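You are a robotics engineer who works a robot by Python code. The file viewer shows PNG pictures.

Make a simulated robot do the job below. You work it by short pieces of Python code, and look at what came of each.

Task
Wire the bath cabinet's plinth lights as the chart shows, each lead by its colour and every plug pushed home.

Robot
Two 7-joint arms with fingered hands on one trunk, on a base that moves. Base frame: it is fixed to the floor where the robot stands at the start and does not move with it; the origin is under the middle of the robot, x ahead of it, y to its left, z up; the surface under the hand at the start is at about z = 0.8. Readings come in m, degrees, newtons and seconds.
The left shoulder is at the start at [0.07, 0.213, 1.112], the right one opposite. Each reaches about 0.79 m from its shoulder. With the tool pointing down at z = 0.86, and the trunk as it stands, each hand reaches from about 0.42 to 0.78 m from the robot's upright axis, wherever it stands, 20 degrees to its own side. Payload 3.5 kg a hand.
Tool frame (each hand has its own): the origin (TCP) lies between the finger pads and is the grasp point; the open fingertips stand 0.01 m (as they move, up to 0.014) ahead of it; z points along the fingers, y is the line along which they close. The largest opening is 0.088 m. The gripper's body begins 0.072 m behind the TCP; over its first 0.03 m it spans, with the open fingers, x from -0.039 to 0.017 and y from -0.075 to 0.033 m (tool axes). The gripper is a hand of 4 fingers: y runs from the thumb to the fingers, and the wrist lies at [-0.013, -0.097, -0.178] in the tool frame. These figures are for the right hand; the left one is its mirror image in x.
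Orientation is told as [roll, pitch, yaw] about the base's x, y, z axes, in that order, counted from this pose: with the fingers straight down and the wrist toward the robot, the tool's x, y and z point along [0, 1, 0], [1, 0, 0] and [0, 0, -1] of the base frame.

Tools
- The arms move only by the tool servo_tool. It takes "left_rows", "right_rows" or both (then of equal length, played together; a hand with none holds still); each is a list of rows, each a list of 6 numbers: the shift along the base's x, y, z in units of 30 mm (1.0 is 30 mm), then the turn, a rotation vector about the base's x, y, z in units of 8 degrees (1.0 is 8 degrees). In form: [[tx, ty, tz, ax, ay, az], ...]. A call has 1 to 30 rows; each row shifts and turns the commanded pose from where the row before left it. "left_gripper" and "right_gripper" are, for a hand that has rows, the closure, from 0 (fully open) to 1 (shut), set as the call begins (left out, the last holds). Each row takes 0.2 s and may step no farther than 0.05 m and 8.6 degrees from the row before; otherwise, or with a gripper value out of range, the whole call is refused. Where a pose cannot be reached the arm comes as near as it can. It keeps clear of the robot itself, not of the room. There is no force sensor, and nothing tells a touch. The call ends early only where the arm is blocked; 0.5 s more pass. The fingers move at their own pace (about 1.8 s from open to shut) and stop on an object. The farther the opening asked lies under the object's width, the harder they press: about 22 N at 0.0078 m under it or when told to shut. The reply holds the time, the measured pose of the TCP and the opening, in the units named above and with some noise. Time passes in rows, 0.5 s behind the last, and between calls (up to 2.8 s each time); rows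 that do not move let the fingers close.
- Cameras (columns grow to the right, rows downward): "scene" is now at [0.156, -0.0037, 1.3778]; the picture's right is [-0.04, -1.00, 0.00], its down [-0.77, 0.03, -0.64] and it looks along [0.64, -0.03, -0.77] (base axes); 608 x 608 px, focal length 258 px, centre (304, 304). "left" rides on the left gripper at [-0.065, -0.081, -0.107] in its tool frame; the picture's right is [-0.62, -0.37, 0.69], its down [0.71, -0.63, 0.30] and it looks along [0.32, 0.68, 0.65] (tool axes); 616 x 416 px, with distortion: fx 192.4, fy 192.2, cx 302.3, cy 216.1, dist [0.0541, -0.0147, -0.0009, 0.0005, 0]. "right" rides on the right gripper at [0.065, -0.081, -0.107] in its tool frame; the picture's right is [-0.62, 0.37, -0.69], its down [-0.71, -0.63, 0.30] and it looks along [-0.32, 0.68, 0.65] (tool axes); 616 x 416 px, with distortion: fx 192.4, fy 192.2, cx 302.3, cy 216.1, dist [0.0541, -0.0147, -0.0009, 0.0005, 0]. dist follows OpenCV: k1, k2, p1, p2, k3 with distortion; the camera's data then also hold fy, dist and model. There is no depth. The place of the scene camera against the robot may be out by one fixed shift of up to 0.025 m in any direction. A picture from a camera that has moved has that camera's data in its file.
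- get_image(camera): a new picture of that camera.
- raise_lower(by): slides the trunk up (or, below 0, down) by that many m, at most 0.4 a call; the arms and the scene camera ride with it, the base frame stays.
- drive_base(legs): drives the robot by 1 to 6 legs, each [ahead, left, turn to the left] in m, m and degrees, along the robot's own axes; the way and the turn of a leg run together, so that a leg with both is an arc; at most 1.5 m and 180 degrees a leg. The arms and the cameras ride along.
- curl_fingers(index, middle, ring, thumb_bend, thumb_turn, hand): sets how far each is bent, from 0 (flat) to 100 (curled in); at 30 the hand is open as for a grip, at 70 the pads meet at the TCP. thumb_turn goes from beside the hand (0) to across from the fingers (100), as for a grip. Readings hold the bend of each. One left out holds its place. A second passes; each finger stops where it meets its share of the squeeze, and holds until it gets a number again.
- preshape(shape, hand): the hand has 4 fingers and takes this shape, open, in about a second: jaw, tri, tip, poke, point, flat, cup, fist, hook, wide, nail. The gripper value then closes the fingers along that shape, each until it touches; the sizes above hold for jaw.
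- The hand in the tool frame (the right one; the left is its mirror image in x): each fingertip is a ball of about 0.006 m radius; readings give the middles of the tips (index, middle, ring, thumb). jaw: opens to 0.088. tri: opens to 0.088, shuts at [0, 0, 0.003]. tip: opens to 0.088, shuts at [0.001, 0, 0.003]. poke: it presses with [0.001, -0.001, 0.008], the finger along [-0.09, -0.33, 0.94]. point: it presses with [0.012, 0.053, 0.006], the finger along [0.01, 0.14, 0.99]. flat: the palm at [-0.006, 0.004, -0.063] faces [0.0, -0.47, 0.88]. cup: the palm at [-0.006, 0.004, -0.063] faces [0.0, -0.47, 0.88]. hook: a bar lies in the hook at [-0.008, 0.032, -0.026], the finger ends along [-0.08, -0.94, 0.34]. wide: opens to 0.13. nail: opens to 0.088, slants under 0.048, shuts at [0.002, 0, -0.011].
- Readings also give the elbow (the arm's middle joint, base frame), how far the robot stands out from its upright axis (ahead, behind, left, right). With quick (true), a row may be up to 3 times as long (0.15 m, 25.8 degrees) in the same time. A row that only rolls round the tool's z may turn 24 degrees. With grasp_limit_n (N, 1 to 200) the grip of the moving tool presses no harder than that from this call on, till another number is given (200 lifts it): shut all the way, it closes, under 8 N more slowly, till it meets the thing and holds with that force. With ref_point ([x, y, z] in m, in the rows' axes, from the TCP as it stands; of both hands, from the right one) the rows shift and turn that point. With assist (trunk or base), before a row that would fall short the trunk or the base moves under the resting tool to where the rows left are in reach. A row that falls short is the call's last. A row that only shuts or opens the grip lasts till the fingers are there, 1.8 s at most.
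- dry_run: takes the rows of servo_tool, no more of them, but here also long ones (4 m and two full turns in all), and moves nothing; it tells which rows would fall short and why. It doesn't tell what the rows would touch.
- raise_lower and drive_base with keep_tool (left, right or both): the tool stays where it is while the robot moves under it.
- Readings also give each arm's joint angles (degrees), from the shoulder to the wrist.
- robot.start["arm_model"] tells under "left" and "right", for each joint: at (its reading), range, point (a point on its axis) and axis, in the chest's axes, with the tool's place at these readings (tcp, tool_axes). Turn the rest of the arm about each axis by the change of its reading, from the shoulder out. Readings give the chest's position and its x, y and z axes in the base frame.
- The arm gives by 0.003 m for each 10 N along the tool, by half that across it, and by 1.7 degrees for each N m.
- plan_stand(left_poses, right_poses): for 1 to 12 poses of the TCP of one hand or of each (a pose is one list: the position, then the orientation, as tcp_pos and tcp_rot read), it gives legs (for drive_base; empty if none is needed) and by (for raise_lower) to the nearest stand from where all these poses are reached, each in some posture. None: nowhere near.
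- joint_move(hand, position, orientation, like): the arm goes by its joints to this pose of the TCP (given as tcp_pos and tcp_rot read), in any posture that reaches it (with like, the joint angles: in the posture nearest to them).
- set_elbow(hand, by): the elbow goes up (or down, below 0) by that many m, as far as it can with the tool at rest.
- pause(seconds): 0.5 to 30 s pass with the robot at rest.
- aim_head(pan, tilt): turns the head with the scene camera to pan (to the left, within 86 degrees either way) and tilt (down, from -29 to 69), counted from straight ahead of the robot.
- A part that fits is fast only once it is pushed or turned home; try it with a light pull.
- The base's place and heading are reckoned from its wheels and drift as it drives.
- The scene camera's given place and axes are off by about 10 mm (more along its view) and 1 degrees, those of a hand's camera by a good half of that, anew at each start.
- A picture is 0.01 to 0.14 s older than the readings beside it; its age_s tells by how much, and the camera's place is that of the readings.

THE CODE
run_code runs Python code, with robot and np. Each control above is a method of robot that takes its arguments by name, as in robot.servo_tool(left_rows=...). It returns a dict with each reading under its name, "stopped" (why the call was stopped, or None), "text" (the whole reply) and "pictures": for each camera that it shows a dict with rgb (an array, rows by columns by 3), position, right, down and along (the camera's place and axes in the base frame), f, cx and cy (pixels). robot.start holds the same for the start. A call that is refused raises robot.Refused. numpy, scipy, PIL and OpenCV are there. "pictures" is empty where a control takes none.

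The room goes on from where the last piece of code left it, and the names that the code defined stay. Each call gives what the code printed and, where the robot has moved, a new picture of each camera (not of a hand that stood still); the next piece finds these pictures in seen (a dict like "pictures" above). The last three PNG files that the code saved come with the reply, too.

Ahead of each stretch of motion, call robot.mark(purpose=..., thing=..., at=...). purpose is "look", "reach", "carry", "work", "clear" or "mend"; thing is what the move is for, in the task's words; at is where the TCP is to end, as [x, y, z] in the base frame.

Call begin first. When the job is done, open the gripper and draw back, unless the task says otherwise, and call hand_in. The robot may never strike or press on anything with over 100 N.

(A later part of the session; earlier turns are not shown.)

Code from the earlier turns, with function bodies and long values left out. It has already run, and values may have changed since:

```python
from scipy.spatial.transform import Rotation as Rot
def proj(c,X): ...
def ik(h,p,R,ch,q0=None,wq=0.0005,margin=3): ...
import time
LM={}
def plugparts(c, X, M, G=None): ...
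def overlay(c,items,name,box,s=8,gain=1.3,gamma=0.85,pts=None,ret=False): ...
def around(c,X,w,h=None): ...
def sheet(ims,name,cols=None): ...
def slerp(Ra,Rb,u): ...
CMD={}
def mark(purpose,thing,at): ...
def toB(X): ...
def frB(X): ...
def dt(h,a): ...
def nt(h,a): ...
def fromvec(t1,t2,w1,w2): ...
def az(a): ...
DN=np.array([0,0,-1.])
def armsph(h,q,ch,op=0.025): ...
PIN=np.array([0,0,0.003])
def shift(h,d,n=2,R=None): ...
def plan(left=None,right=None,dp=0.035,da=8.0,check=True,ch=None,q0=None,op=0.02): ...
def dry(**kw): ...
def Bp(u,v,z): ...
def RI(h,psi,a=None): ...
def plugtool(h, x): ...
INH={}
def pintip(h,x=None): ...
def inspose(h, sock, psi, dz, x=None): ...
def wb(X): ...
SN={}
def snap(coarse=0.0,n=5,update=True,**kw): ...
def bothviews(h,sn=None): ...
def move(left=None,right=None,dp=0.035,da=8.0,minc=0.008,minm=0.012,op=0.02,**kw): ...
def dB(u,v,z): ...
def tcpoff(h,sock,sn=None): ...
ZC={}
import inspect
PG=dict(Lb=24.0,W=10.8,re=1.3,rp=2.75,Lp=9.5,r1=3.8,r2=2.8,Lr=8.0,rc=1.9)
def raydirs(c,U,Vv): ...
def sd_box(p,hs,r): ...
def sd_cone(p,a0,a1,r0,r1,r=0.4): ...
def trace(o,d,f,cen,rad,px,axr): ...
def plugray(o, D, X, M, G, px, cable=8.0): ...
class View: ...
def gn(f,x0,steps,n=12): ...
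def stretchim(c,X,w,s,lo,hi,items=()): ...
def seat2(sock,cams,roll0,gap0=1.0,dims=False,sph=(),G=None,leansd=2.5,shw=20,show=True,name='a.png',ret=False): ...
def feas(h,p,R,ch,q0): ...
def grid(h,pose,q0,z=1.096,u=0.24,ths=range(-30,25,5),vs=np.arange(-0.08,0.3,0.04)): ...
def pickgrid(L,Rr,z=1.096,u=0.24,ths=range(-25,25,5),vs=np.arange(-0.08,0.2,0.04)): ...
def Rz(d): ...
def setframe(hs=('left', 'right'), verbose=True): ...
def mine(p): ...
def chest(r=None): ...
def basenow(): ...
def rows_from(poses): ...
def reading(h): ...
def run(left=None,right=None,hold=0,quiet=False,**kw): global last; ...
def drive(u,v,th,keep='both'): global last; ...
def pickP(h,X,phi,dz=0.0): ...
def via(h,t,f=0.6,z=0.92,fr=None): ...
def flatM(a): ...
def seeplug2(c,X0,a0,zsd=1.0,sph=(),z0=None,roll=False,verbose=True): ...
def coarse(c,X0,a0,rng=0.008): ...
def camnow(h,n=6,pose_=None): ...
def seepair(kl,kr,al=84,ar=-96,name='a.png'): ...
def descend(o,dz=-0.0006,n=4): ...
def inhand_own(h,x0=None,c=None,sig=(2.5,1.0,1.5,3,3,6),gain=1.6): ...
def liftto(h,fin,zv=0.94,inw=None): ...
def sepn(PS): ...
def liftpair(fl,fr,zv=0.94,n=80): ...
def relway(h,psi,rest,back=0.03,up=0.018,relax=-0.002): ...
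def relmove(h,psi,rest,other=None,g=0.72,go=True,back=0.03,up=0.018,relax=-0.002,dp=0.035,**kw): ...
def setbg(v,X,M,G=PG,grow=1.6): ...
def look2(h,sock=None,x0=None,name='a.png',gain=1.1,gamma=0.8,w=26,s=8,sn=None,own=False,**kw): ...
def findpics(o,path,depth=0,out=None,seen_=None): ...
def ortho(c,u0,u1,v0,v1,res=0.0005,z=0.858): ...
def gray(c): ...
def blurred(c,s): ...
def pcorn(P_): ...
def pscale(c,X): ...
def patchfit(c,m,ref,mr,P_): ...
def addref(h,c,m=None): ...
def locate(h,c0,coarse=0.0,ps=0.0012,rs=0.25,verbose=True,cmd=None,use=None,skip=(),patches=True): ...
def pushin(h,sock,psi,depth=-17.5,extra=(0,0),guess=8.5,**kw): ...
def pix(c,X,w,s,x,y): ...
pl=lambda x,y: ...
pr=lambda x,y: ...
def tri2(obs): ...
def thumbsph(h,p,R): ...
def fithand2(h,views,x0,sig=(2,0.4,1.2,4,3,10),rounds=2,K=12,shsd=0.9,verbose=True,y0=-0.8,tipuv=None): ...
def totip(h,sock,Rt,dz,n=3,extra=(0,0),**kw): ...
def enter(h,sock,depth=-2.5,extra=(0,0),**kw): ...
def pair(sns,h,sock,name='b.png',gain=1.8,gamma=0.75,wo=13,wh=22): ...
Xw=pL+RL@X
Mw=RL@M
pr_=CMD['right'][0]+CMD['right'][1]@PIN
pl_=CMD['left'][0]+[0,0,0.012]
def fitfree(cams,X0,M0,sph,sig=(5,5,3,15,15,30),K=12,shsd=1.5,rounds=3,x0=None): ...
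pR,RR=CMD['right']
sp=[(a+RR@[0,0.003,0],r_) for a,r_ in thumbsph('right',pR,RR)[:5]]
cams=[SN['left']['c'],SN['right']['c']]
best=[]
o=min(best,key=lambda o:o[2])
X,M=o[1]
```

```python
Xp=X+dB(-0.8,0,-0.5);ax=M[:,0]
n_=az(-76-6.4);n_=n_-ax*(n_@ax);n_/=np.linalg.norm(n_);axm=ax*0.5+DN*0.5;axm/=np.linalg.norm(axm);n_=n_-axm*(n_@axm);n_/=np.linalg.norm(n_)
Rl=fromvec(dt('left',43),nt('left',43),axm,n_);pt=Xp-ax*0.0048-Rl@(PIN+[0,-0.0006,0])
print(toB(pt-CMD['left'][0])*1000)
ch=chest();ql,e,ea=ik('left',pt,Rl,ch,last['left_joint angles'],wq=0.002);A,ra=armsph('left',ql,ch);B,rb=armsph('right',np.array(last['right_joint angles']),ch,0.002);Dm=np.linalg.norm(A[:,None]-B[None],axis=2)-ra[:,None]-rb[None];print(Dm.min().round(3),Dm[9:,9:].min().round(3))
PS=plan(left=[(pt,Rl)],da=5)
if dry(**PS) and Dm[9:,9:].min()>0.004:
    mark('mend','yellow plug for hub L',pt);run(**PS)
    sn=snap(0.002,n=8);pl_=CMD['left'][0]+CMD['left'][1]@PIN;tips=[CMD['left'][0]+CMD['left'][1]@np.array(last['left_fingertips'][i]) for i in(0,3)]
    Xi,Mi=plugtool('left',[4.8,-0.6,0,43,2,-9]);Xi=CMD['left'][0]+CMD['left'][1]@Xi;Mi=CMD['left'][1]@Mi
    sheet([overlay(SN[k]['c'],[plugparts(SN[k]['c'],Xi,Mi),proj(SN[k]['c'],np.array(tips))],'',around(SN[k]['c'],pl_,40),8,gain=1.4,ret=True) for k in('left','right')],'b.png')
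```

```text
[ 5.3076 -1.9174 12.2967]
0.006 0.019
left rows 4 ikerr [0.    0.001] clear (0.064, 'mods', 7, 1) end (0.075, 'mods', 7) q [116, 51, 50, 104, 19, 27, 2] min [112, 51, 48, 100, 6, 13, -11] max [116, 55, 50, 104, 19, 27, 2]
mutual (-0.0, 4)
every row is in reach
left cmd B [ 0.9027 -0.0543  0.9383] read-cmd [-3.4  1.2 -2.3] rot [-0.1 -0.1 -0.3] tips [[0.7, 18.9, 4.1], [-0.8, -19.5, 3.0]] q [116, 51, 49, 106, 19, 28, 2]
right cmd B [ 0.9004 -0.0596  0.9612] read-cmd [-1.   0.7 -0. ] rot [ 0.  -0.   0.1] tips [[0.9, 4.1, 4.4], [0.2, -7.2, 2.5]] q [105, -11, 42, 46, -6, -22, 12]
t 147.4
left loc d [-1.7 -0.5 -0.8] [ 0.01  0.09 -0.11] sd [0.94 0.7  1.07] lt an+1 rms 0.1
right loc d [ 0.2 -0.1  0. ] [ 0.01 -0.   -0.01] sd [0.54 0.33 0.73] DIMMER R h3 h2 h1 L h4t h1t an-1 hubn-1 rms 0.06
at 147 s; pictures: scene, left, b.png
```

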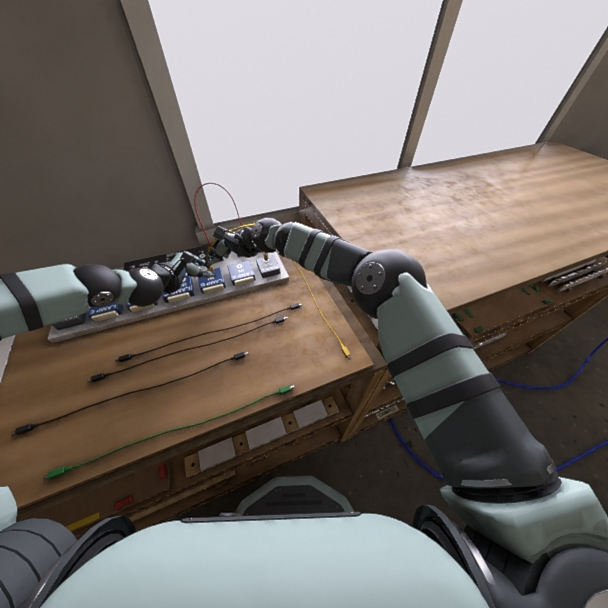

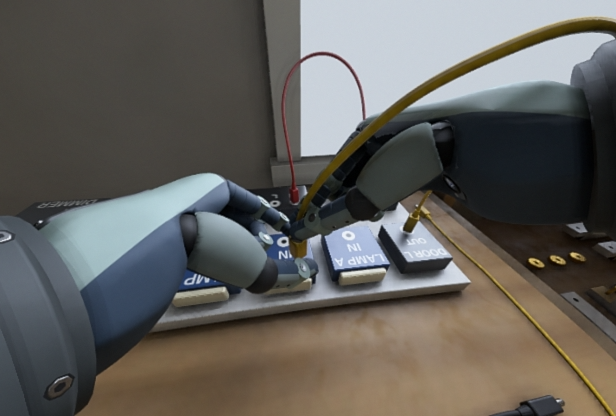

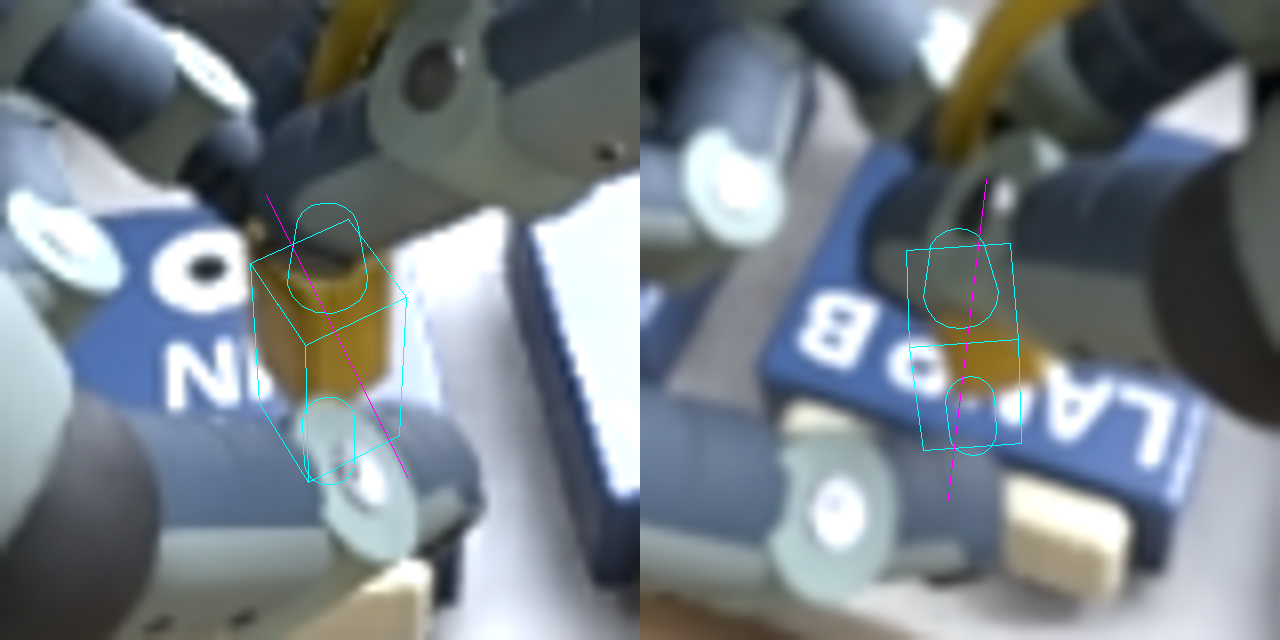

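```python
pR,RR=CMD['right'];sp=[(a+RR@[0,0.003,0],r_) for a,r_ in thumbsph('right',pR,RR)[:5]]+thumbsph('left',*CMD['left'])[:5]
cams=[SN['left']['c'],SN['right']['c']];best=[];X1,M1=X.copy(),M.copy()
for x0 in([2,0,1,0,-6,-15],[3,0,1,0,-10,-25],[1,0,2,0,-3,10]):
    o=fitfree(cams,X1,M1,sp,x0=x0,sig=(3,3,1.5,15,15,30));print(o[0].round(1),round(o[2]));best.append(o)
o=min(best,key=lambda o:o[2]);X,M=o[1];print(toB(X),toB(M.T))
p,R=CMD['left'];print('in tool',(R.T@(X-p)-PIN)*1000,(R.T@M).T.round(2))
sheet(sum([[overlay(c,[plugparts(c,X,M)],'',around(c,X,26),8,gain=1.3,ret=True)]+v.show() for c,v in zip(cams,o[3])],[]),'a.png',3)
```

```text
[ 2.7 -0.1  0.3  0.6 -3.4 -0.3  0.1 -0. ] 729
[ 2.7 -0.1  0.3  0.6 -3.5 -0.5  0.1  0. ] 725
[ 2.7 -0.1  0.4  0.6 -3.4 -0.7  0.1 -0. ] 728
[ 0.9067 -0.0568  0.9323] [[ 0.1527 -0.0149 -0.9882]
 [ 0.9094  0.3935  0.1346]
 [ 0.3868 -0.9192  0.0737]]
in tool [1.7591 4.8119 2.9911] [[ 0.71  0.1   0.7 ]
 [ 0.04  0.98 -0.19]
 [-0.71  0.16  0.69]]
at 147 s; pictures: a.png
```

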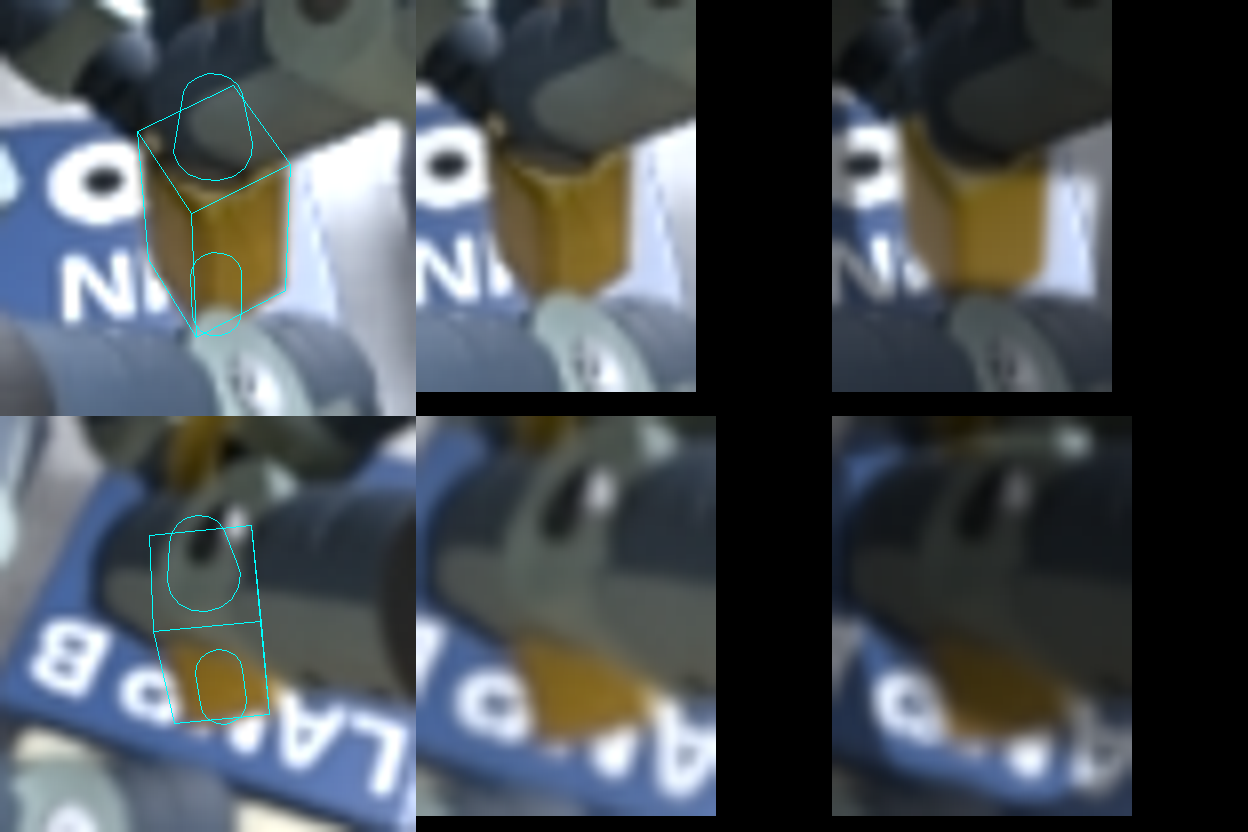

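```python
ax=M[:,0];Xp=X+dB(-0.5,0,0)
axm=ax*0.6+DN*0.4;axm/=np.linalg.norm(axm)
for hd,a_ in((-64,41),(-67,41),(-70,42)):
    n_=az(hd-6.4);n_=n_-axm*(n_@axm);n_/=np.linalg.norm(n_)
    Rl=fromvec(dt('left',a_),nt('left',a_),axm,n_);pt=Xp-ax*0.0048-Rl@(PIN+[0,-0.0006,0])
    ql,e,ea=ik('left',pt,Rl,ch,last['left_joint angles'],wq=0.002);A,ra=armsph('left',ql,ch);B,rb=armsph('right',np.array(last['right_joint angles']),ch,0.002);Dm=np.linalg.norm(A[:,None]-B[None],axis=2)-ra[:,None]-rb[None]
    print(hd,(toB(pt-CMD['left'][0])*1000).round(1),Dm.min().round(3),Dm[9:,9:].min().round(3))
    PS=plan(left=[(pt,Rl)],da=5)
    if Dm[9:,9:].min()>0.006 and dry(**PS):
        mark('mend','yellow plug for hub L',pt);run(**PS);break
sn=snap(0.002,n=8);pl_=CMD['left'][0]+CMD['left'][1]@PIN;tips=[CMD['left'][0]+CMD['left'][1]@np.array(last['left_fingertips'][i]) for i in(0,3)]
Xi,Mi=plugtool('left',[4.8,-0.6,0,42,3,0]);Xi=CMD['left'][0]+CMD['left'][1]@Xi;Mi=CMD['left'][1]@Mi
sheet([overlay(SN[k]['c'],[plugparts(SN[k]['c'],Xi,Mi),proj(SN[k]['c'],np.array(tips))],'',around(SN[k]['c'],pl_,40),8,gain=1.4,ret=True) for k in('left','right')],'b.png')
```

```text
-64 [3.8 0.4 1.5] 0.005 0.01
left rows 4 ikerr [0.    0.001] clear (0.075, 'mods', 7, 1) end (0.076, 'mods', 7) q [114, 47, 52, 108, 26, 43, 16] min [114, 47, 50, 104, 19, 27, 2] max [116, 51, 52, 108, 26, 43, 16]
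mutual (-0.001, 3)
every row is in reach
left cmd B [ 0.9049 -0.0544  0.939 ] read-cmd [-1.7  1.1 -1.3] rot [ 0.2 -0.1 -0.1] tips [[0.7, 18.9, 4.1], [-0.8, -19.5, 3.0]] q [115, 48, 52, 109, 28, 43, 16]
right cmd B [ 0.9005 -0.0597  0.9612] read-cmd [-1.2  0.6  0.1] rot [-0.  -0.   0.1] tips [[0.9, 4.1, 4.4], [0.2, -7.2, 2.5]] q [106, -10, 42, 46, -6, -22, 12]
t 148.6
left loc d [-0.5 -0.6  0.2] [ 0.26 -0.07 -0.2 ] sd [0.73 0.73 0.9 ] DIMMER h1 dimmert an+1 rms 0.21
right loc d [-0.3 -0.3  0.1] [-0.   -0.07  0.  ] sd [0.46 0.26 0.54] DOORR E DIMMER R DIM h4 h3 h2 h1 L dimmert h4t h3t h1t lt an-1 dimmern-1 dimmern+1 rms 0.12
at 149 s; pictures: scene, left, b.png
```

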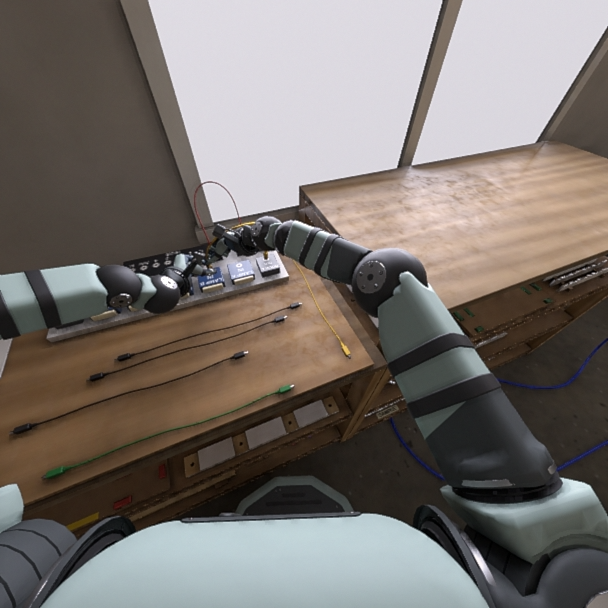

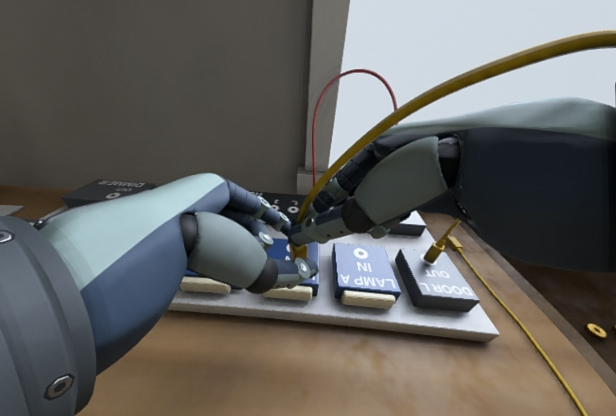

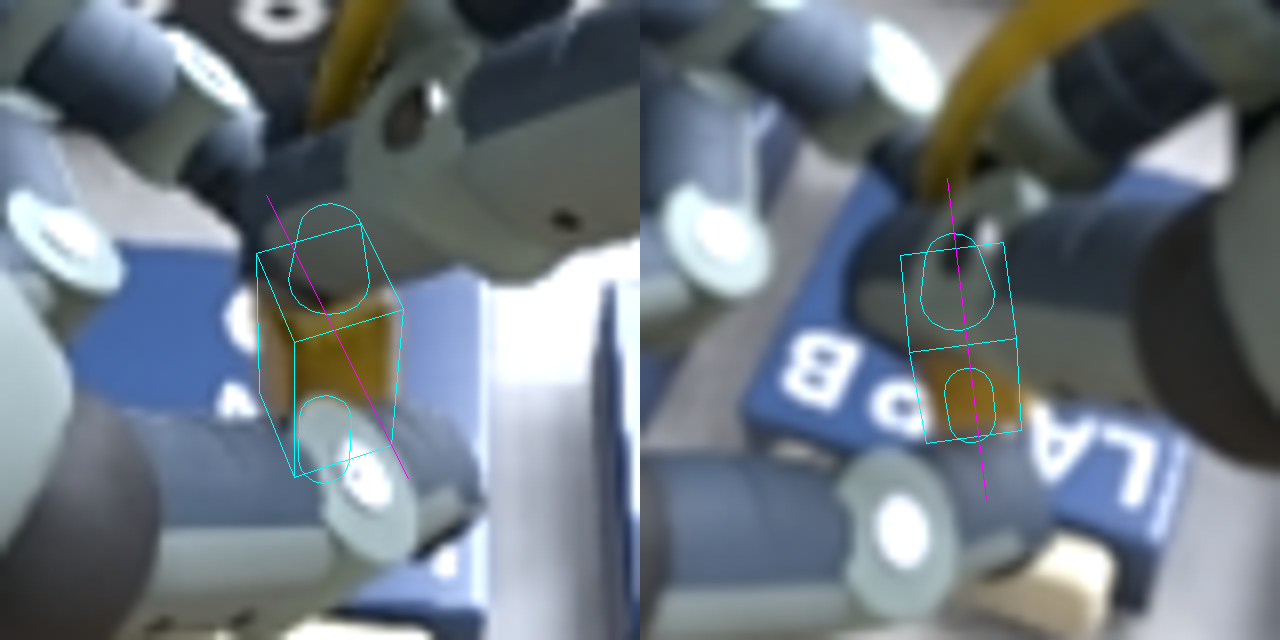

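```python
run(left=shift('left',[0,0,0],1),hold=3,left_gripper=1.0,grasp_limit_n=10)
sn=snap(0.002,n=8);pl_=CMD['left'][0]+CMD['left'][1]@PIN
Xi,Mi=plugtool('left',[4.8,-0.6,0,42,0,0]);Xi=CMD['left'][0]+CMD['left'][1]@Xi;Mi=CMD['left'][1]@Mi
sheet([overlay(SN[k]['c'],[plugparts(SN[k]['c'],Xi,Mi)],'',around(SN[k]['c'],pl_,40),8,gain=1.4,ret=True) for k in('left','right')],'b.png')
```

```text
left cmd B [ 0.9043 -0.0551  0.9392] read-cmd [-0.6  2.1 -1.6] rot [ 0.1 -0.   0. ] tips [[-0.7, 8.3, 4.4], [-0.2, -11.1, 2.5]] q [115, 48, 52, 109, 28, 43, 16]
right cmd B [ 0.9002 -0.06    0.9614] read-cmd [-1.   1.1 -0.3] rot [-0.   0.1  0.1] tips [[2.1, 2.8, 3.8], [1.4, -6.2, 3.0]] q [106, -10, 42, 46, -6, -22, 12]
t 150.5
left loc d [ 0.2  0.5 -0.3] [ 0.09 -0.05  0.07] sd [0.43 0.47 0.59] DIMMER h1 h1t an-1 an+1 bn-1 doorln-1 rms 0.1
right loc d [-0.   0.2 -0.4] [0.   0.02 0.03] sd [0.47 0.28 0.56] DOORR E DIMMER R DIM h4 h3 h2 h1 L h4t h3t h1t lt an-1 hubn-1 rms 0.09
at 151 s; pictures: scene, left, b.png
```

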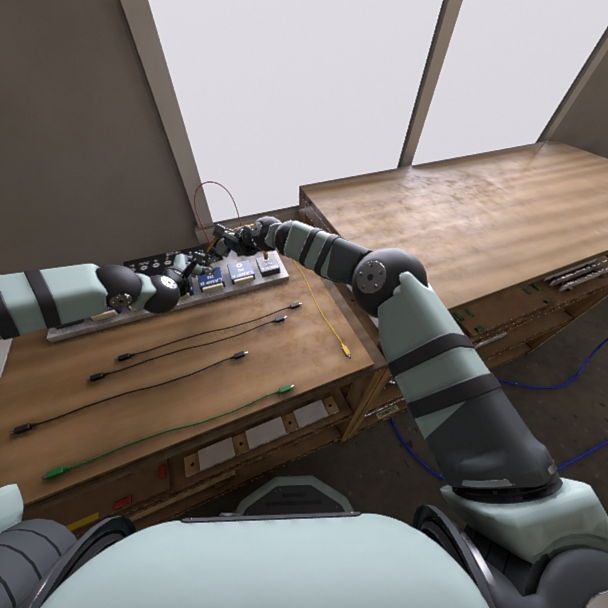

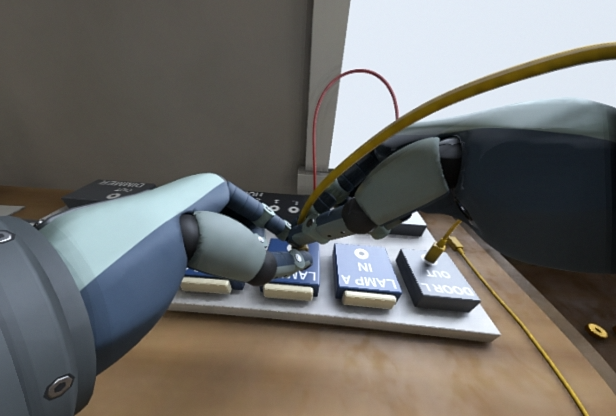

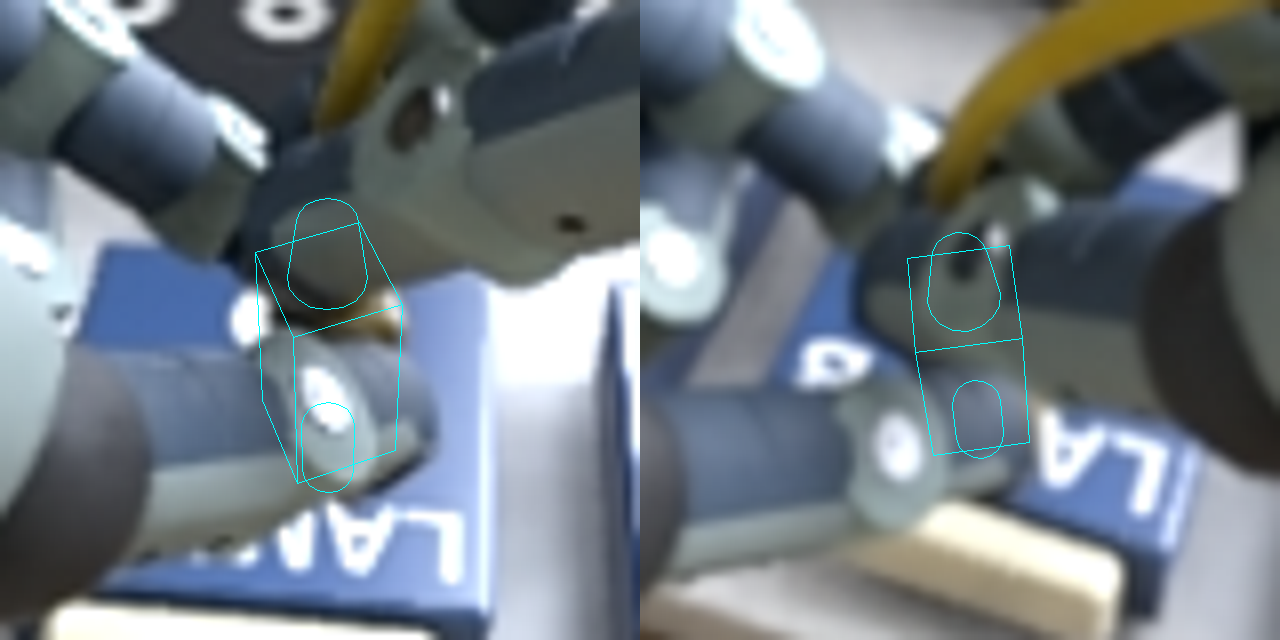

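```python
OBS=(Bp(0.895,-0.135,0.90),RI('right',70))
mark('mend','yellow lead',OBS[0])
PS=relmove('right',88,[OBS],relax=0.0,back=0.04,up=-0.004)
sn=snap(0.004,n=8);x=look2('left',x0=[5,-0.8,0,42,0,0],sig=(2,0.6,1.5,6,5,10),y0=-0.6,gain=1.2,shsd=2,rounds=3)
```

```text
right rows 5 ikerr [0.    0.002] clear (0.047, 'mods', 7, 5) end (0.047, 'mods', 7) q [106, -2, 40, 65, 0, 2, 15] min [104, -11, 40, 44, -9, -23, 9] max [106, -2, 42, 65, 0, 2, 15]
mutual (0.001, 0)
every row is in reach
left cmd B [ 0.9045 -0.0546  0.9389] read-cmd [-0.9  1.6 -1.3] rot [-0.  0. -0.] tips [[-0.7, 8.3, 4.4], [-1.6, -10.9, 4.2]] q [115, 48, 52, 109, 27, 43, 16]
right cmd B [ 0.895 -0.135  0.9  ] read-cmd [-2.4  0.3 -1.2] rot [ 0.2 -0.3  0.1] tips [[-0.1, 18.5, 2.7], [0.6, -19.6, 2.7]] q [107, -1, 40, 67, -1, 3, 15]
t 153.3
left loc d [-0.3 -0.1 -0.1] [ 0.01 -0.03  0.  ] sd [0.5  0.53 0.68] A DIMMER h1 at h1t an+1 bn-1 rms 0.08
right loc d [-2.4  0.3 -0.1] [ 0.15 -0.21  0.01] sd [0.31 0.21 0.35] B A h2 h1 L bt h1t lt bn-1 bn+1 cin-1 cin+1 rms 0.09
left in hand [ 5.4 -0.2  1.2 47.5 -2.9  0.7  0.  -0.5  0.4] tip [17.2 -1.6 23.6] cost 4097
at 154 s; pictures: scene, right, a.png
```

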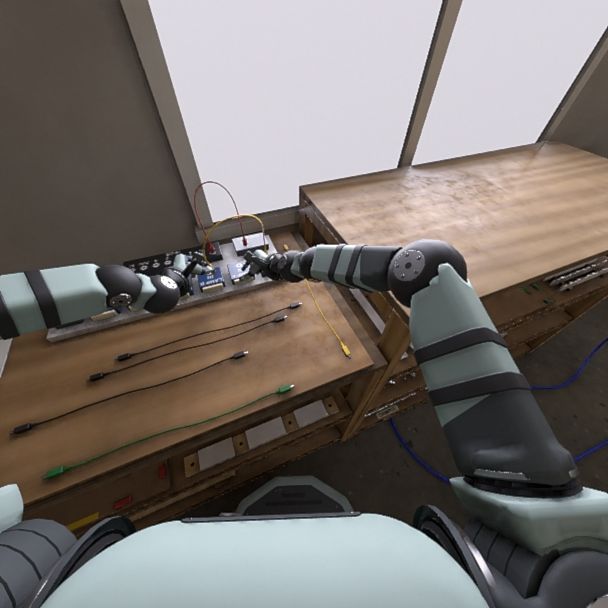

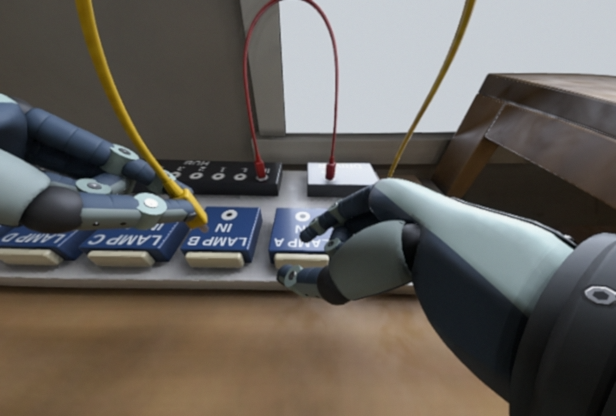

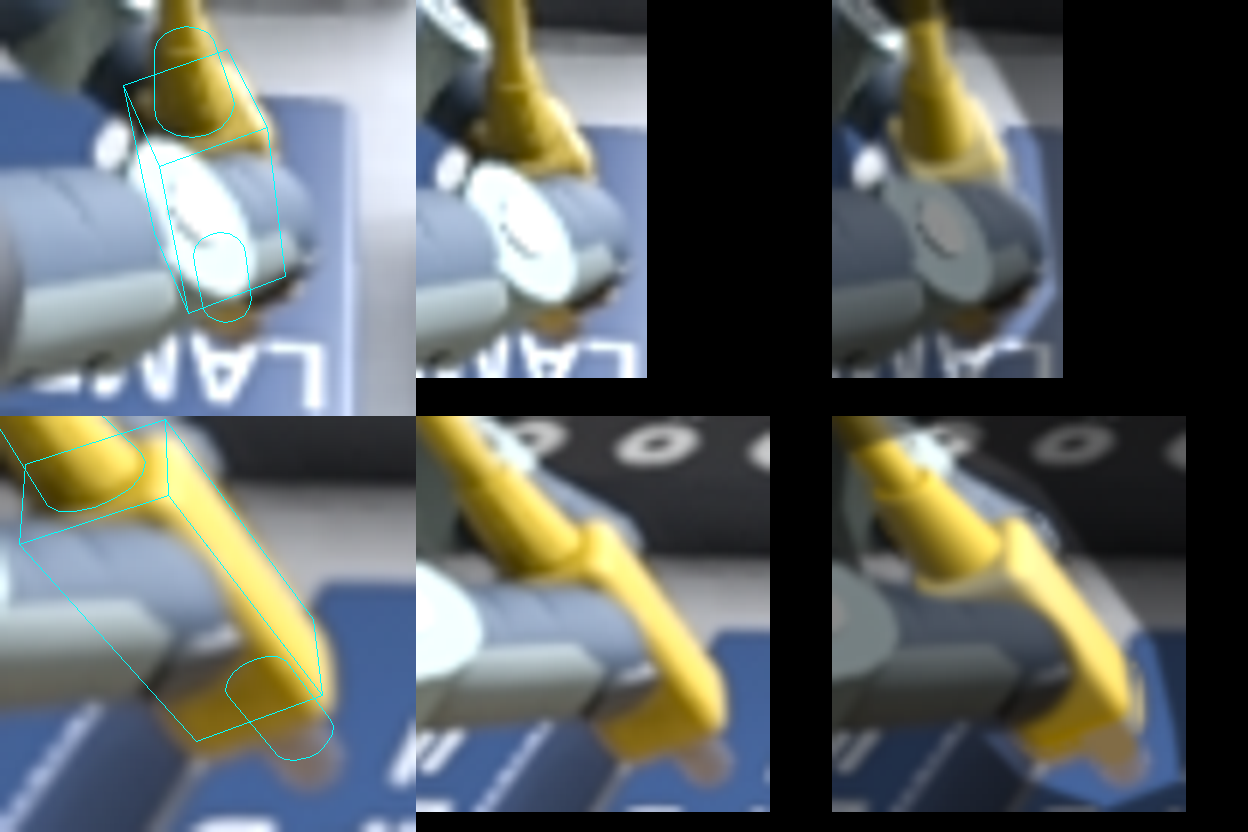

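```python
def fithand2(h,views,x0,sig=(2,0.5,1.2,4,4,10),rounds=3,K=12,shsd=0.9,verbose=True,y0=-0.6,tipuv=None,grows=(4.0,2.4,1.5,1.4),xs=None):
    x0=np.array(x0,float);x0[1]=y0;sig=np.array(sig,float);x=np.r_[x0 if xs is None else xs,0,np.zeros(2*(len(views)-1))];sp=thumbsph(h,np.zeros(3),np.eye(3))
    for it in range(rounds):
        X,M=plugtool(h,x);pts=np.array([X+M@[i,j,k] for i,w in((-0.012,.006),(0.012,.006),(0.0225,.003),(-0.022,.003)) for j in(-w,w) for k in(-w,w)]);Vs=[]
        for c in views:
            v=View(c,pts,7 if it==0 else 5,[s_ for s_ in sp if s_[0][1]<0 or c['position'][1]>0.0]);setbg(v,X,M,grow=max(1.2,grows[it]*min(1,0.8/v.mm)));Vs.append(v)
        def f(x):
            X,M=plugtool(h,x);sh=np.r_[0,0,x[7:]].reshape(-1,2);G={k:a+(x[6]*(1 if k in('W','Lb') else 0.5 if k in('r1','r2','rc','rp') else 0)) for k,a in PG.items()}
            ex=[] if tipuv is None else [(proj(views[-1],X+M[:,0]*0.0196)+sh[-1]-tipuv)*K/0.25]
            return np.concatenate([v.model(X,M,G,None,s_,1.1 if it==0 else 0.72) for v,s_ in zip(Vs,sh)]+[(x[:6]-x0)/sig*K,[x[6]/0.4*K]]+[s_*v.mm*K/shsd for v,s_ in zip(Vs,sh)]+ex)
        x,r,sd=gn(f,x,np.r_[0.2,0.15,0.15,0.6,0.6,1.2,0.1,[0.12]*(len(x)-7)],n=16)
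    if verbose: print(h,'in hand',x.round(1),'tip',(pintip(h,x[:6])[0]*1000).round(1),'cost',round(r@r))
    return x[:6],Vs
x=look2('left',x0=[6,-0.6,1.2,47,-7,0],sig=(2,0.6,1.5,6,8,10),gain=1.2,shsd=2,rounds=4)
```

```text
left in hand [ 6.1 -0.3  2.1 49.8 -8.8  2.4  0.1 -1.2  1.4] tip [16.  -4.5 25.2] cost 5189
at 154 s; pictures: a.png
```

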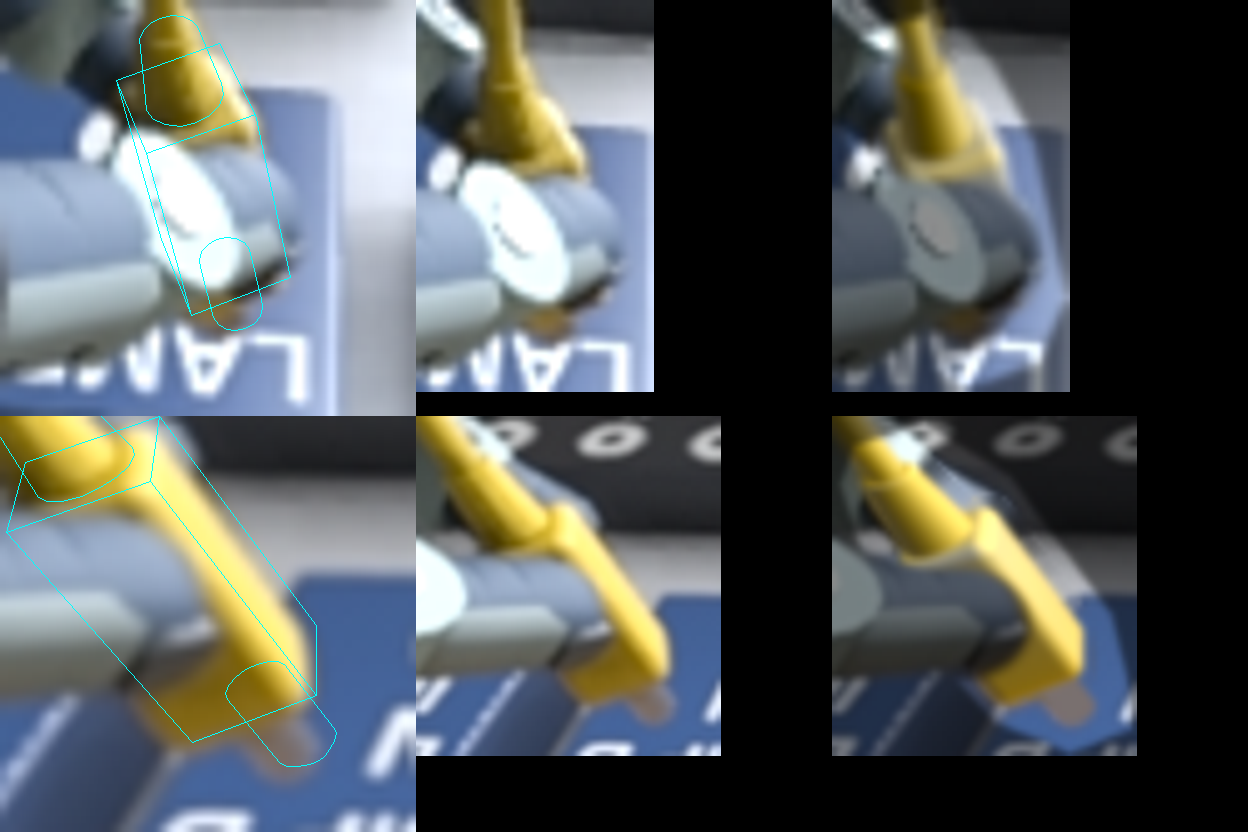

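```python
vs=bothviews('left');X,M=plugtool('left',x)
sheet([overlay(vs[0],[],'',around(vs[0],X,24),18,gain=1.1,ret=True),overlay(vs[1],[],'',around(vs[1],X,36),12,gain=1.0,ret=True)],'b.png')
print([np.round(around(v,X,w)) for v,w in zip(vs,(24,36))],[v['position'].round(3) for v in vs])
```

```text
[array([278., 228., 326., 276.]), array([155., 172., 227., 244.])] [array([-0.068, -0.088, -0.102]), array([-0.089, -0.118, -0.031])]
at 154 s; pictures: b.png
```

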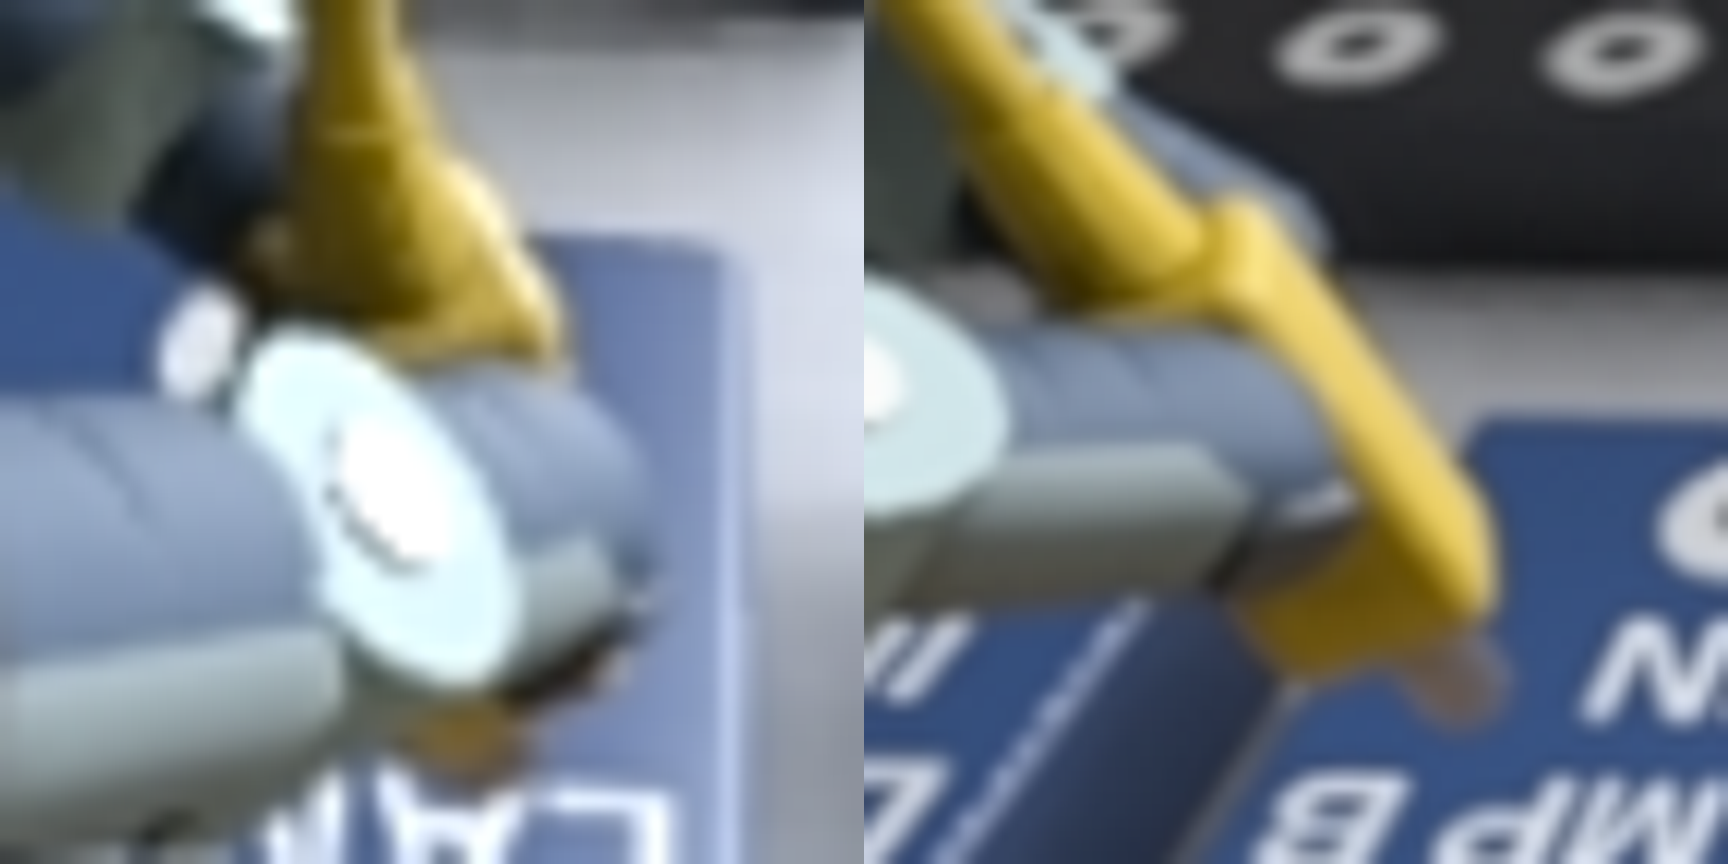

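```python
src=inspect.getsource(fithand2).replace("[(proj(views[-1],X+M[:,0]*0.0196)+sh[-1]-tipuv)*K/0.25]","[(proj(c,X+M[:,0]*0.0196)+s_-t_)*K/0.2 for c,s_,t_ in zip(views,sh,tipuv) if t_ is not None]")
import linecache
def define(src,name):
    fn='<def_%s_%d>'%(name,int(time.time()*1000));linecache.cache[fn]=(len(src),None,src.splitlines(True),fn);exec(compile(src,fn,'exec'),globals())
define(src,'fithand2')
x=look2('left',x0=[6,-0.6,1.2,47,-7,0],sig=(2,0.6,1.5,6,8,10),gain=1.2,shsd=2,rounds=4,tipuv=[np.array([303.5,268.3]),np.array([204.2,228.6])])
INH['left']=x
xh=x.copy();xh[4]=x[4]*0.75
_,Rt=inspose('left','L',-58,0,xh);tgt=(LM['L']+[0,0,0.013]-Rt@pintip('left')[0],Rt)
p,R=CMD['left'];m=tgt[0]*0.65+p*0.35;m[2]=tgt[0][2]+0.022
mark('carry','yellow lead to hub L',tgt[0])
if move(left=[(m,slerp(R,Rt,0.75)),tgt]):
    sn=snap(0.006,n=8);x=look2('left','L',name='b.png',gain=1.5)
```

```text
left in hand [ 7.  -0.4  1.  47.7 -6.4  0.2  0.1  0.1  0.6] tip [18.4 -3.6 24.6] cost 4034
left rows 6 ikerr [0.    0.001] clear (0.038, 'mods', 7, 6) end (0.038, 'mods', 7) q [99, 25, 52, 50, 26, 13, 8] min [99, 25, 52, 50, 26, 13, 8] max [114, 47, 53, 108, 30, 43, 16]
mutual (0.047, 0)
every row is in reach
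left cmd B [ 1.0688 -0.0323  0.9018] read-cmd [ 0.4  1.5 -1.9] rot [-0.3  0.1  0. ] tips [[-1.1, 6.5, 4.4], [0.8, -11.5, 3.1]] q [101, 26, 51, 53, 26, 13, 10]
right cmd B [ 0.8926 -0.1347  0.8999] read-cmd [-0.3  0.3 -1.2] rot [ 0.  -0.1  0.2] tips [[-0.1, 18.5, 2.7], [0.6, -19.6, 2.7]] q [107, -1, 40, 67, -1, 3, 15]
t 155.3
left loc d [ 0.3  0.1 -0.1] [-0.17 -0.04  0.03] sd [0.21 0.22 0.24] Co Ci L drivert drivern+1 rms 0.08
right loc d [0.1 0.3 0.3] [ 0.04 -0.04  0.05] sd [0.2  0.1  0.21] D Co Ci B A DIMMER R DIM h4 h3 h2 h1 L dt cot cit bt dimmert h4t h2t h1t bn-1 bn+1 cin-1 cin+1 dn-1 dn+1 drivern-1 rms 0.14
left in hand [ 7.9 -0.6  0.7 47.3 -5.6  6.7 -0.  -0.1  0.1] tip [19.3 -3.5 25. ] cost 1080
prior tip-socket (u,v,z) mm [ 0.29 -0.03 12.89] lean deg [-1.3 -1. ]
fit tip-socket (u,v,z) mm [ 0.2   0.42 12.02] lean deg [-0.9 -0.3]
at 155 s; pictures: scene, left, a.png, b.png
```

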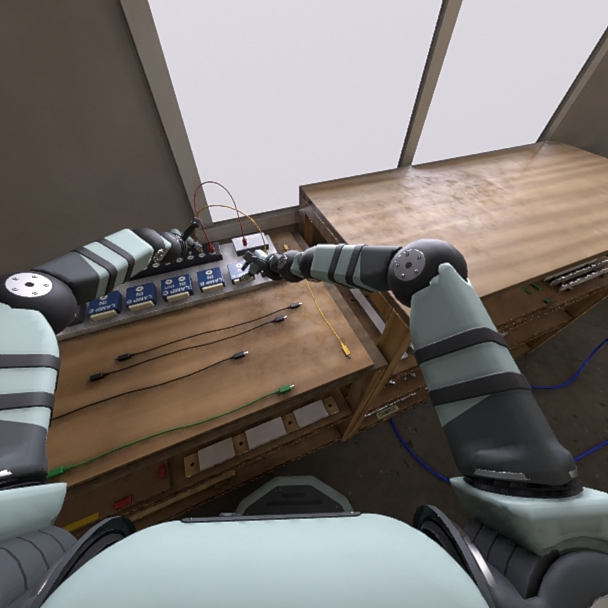

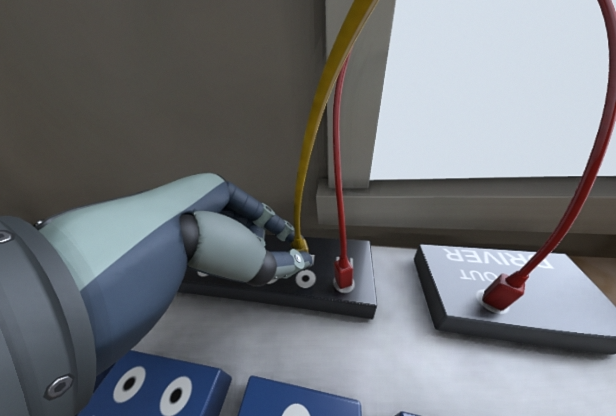

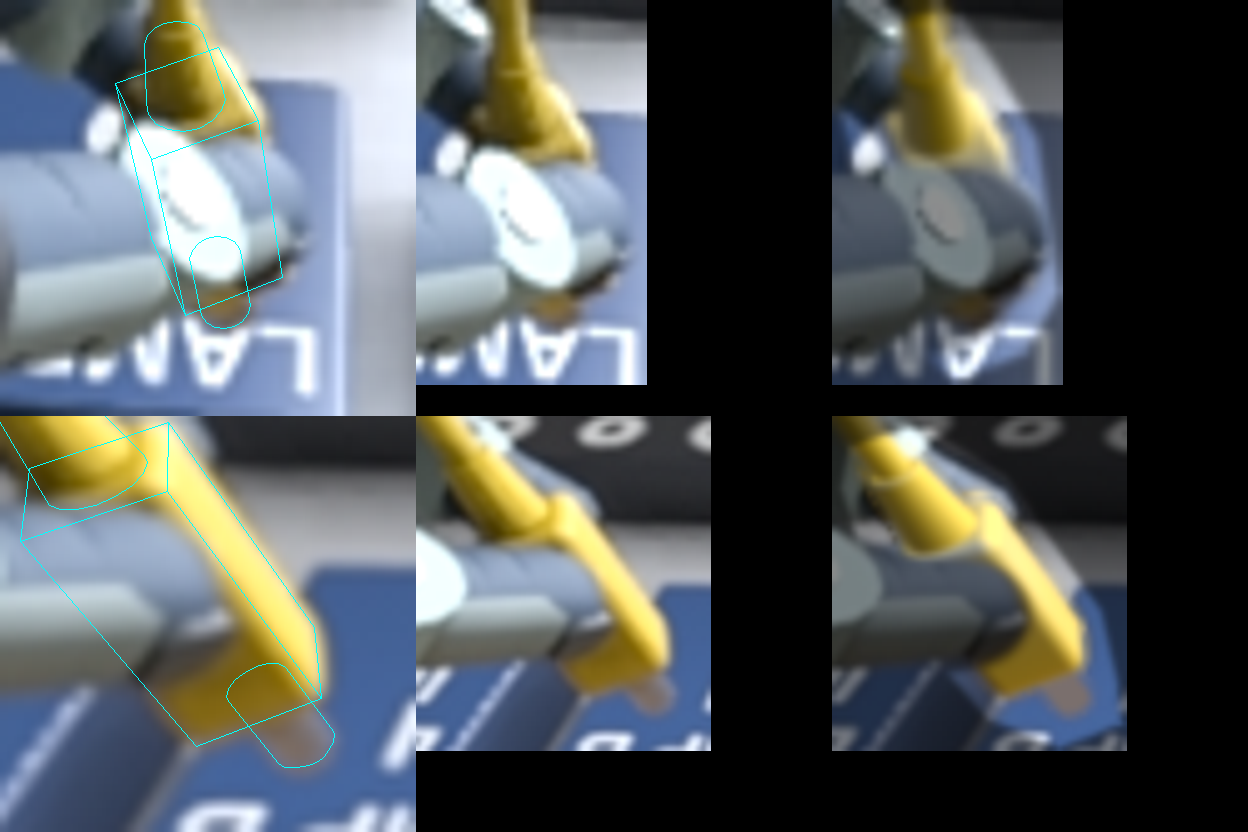

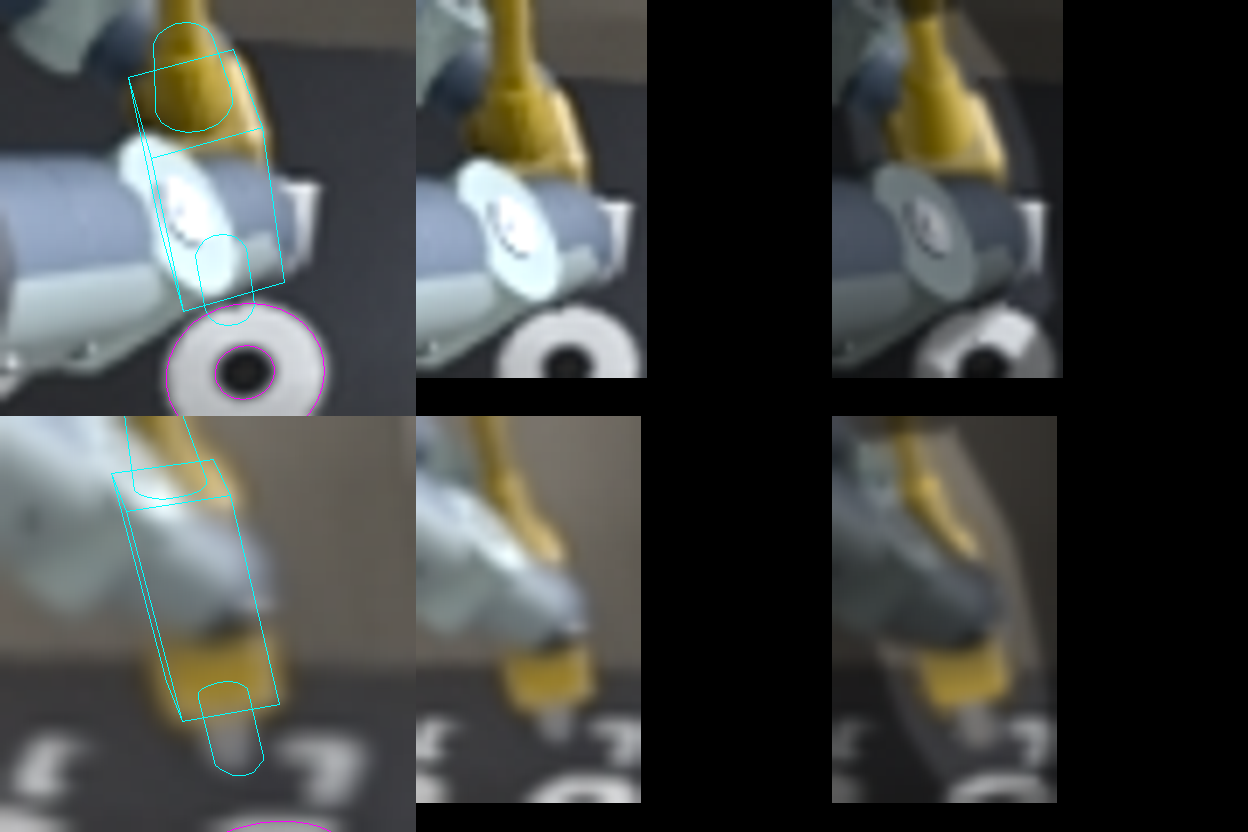

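```python
INH['left']=(x+INH['left'])/2
def enter(h,sock,depth=-2.2,extra=(0,0),Rt=None,**kw):
    p,R=CMD[h];tip,d=pintip(h);e=(wb(p+R@tip)-wb(LM[sock]))*1000
    if Rt is None: Rt=Rot.from_rotvec(np.cross(R@d,DN)*0.8).as_matrix()@R
    P_=lambda z,k=1:(LM[sock]+dB(extra[0]*k+e[0]*(1-k),extra[1]*k+e[1]*(1-k),z)-slerp(R,Rt,k)@tip,slerp(R,Rt,k))
    ps=[(p,R)]+([P_(e[2]*0.7,0.7),P_(min(4,e[2]*0.4))] if e[2]>7 else [P_(e[2]*0.75)])+[P_(0.8),P_(depth)]
    run(**{h:ps},quiet=True,**kw);ZC[h]=(wb(ps[-1][0])-wb(LM[sock]))*1000
    sn=snap(0.002,n=8,ps=0.002,verbose=False);t=tcpoff(h,sock);tp=(wb(sn[h]['p']+sn[h]['R']@tip)-wb(LM[sock]))*1000
    print('from tip',e.round(1),'cmd tcp',ZC[h].round(1),'true',t,'lag',(t-ZC[h]).round(1),'tip if rigid',tp.round(1),'marks',[o[0] for o in sn[h]['rings']],(np.array(last[h+'_fingertips'])[[0,3]]*1000).round(1).tolist(),'t',last['time']);return sn
mark('work','yellow plug into hub L',inspose('left','L',-58,-0.008)[0])
S0=dict(SN);S1=enter('left','L',extra=(-0.3,-0.2))
x=look2('left','L',gain=1.6);pair([S0,S1],'left','L')
```

```text
t 156.9
from tip [ 0.2  0.2 12.5] cmd tcp [-1.5  2.5 29. ] true [-0.9  3.4 29.8] lag [0.6 0.9 0.8] tip if rigid [ 0.3  0.6 -1.4] marks ['Co', 'Ci', 'drivern+1'] [[-2.7, 6.4, 4.3], [0.8, -11.5, 3.1]] t 156.9
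left in hand [ 7.4 -0.6  1.2 51.2 -6.5  4.5  0.   0.1 -0.1] tip [17.1 -3.8 26.1] cost 2519
prior tip-socket (u,v,z) mm [ 0.33  0.57 -1.41] lean deg [-0.2 -0.4]
fit tip-socket (u,v,z) mm [ 1.21 -1.49 -1.24] lean deg [ 1.3 -3.8]
at 158 s; pictures: scene, left, a.png, b.png
```

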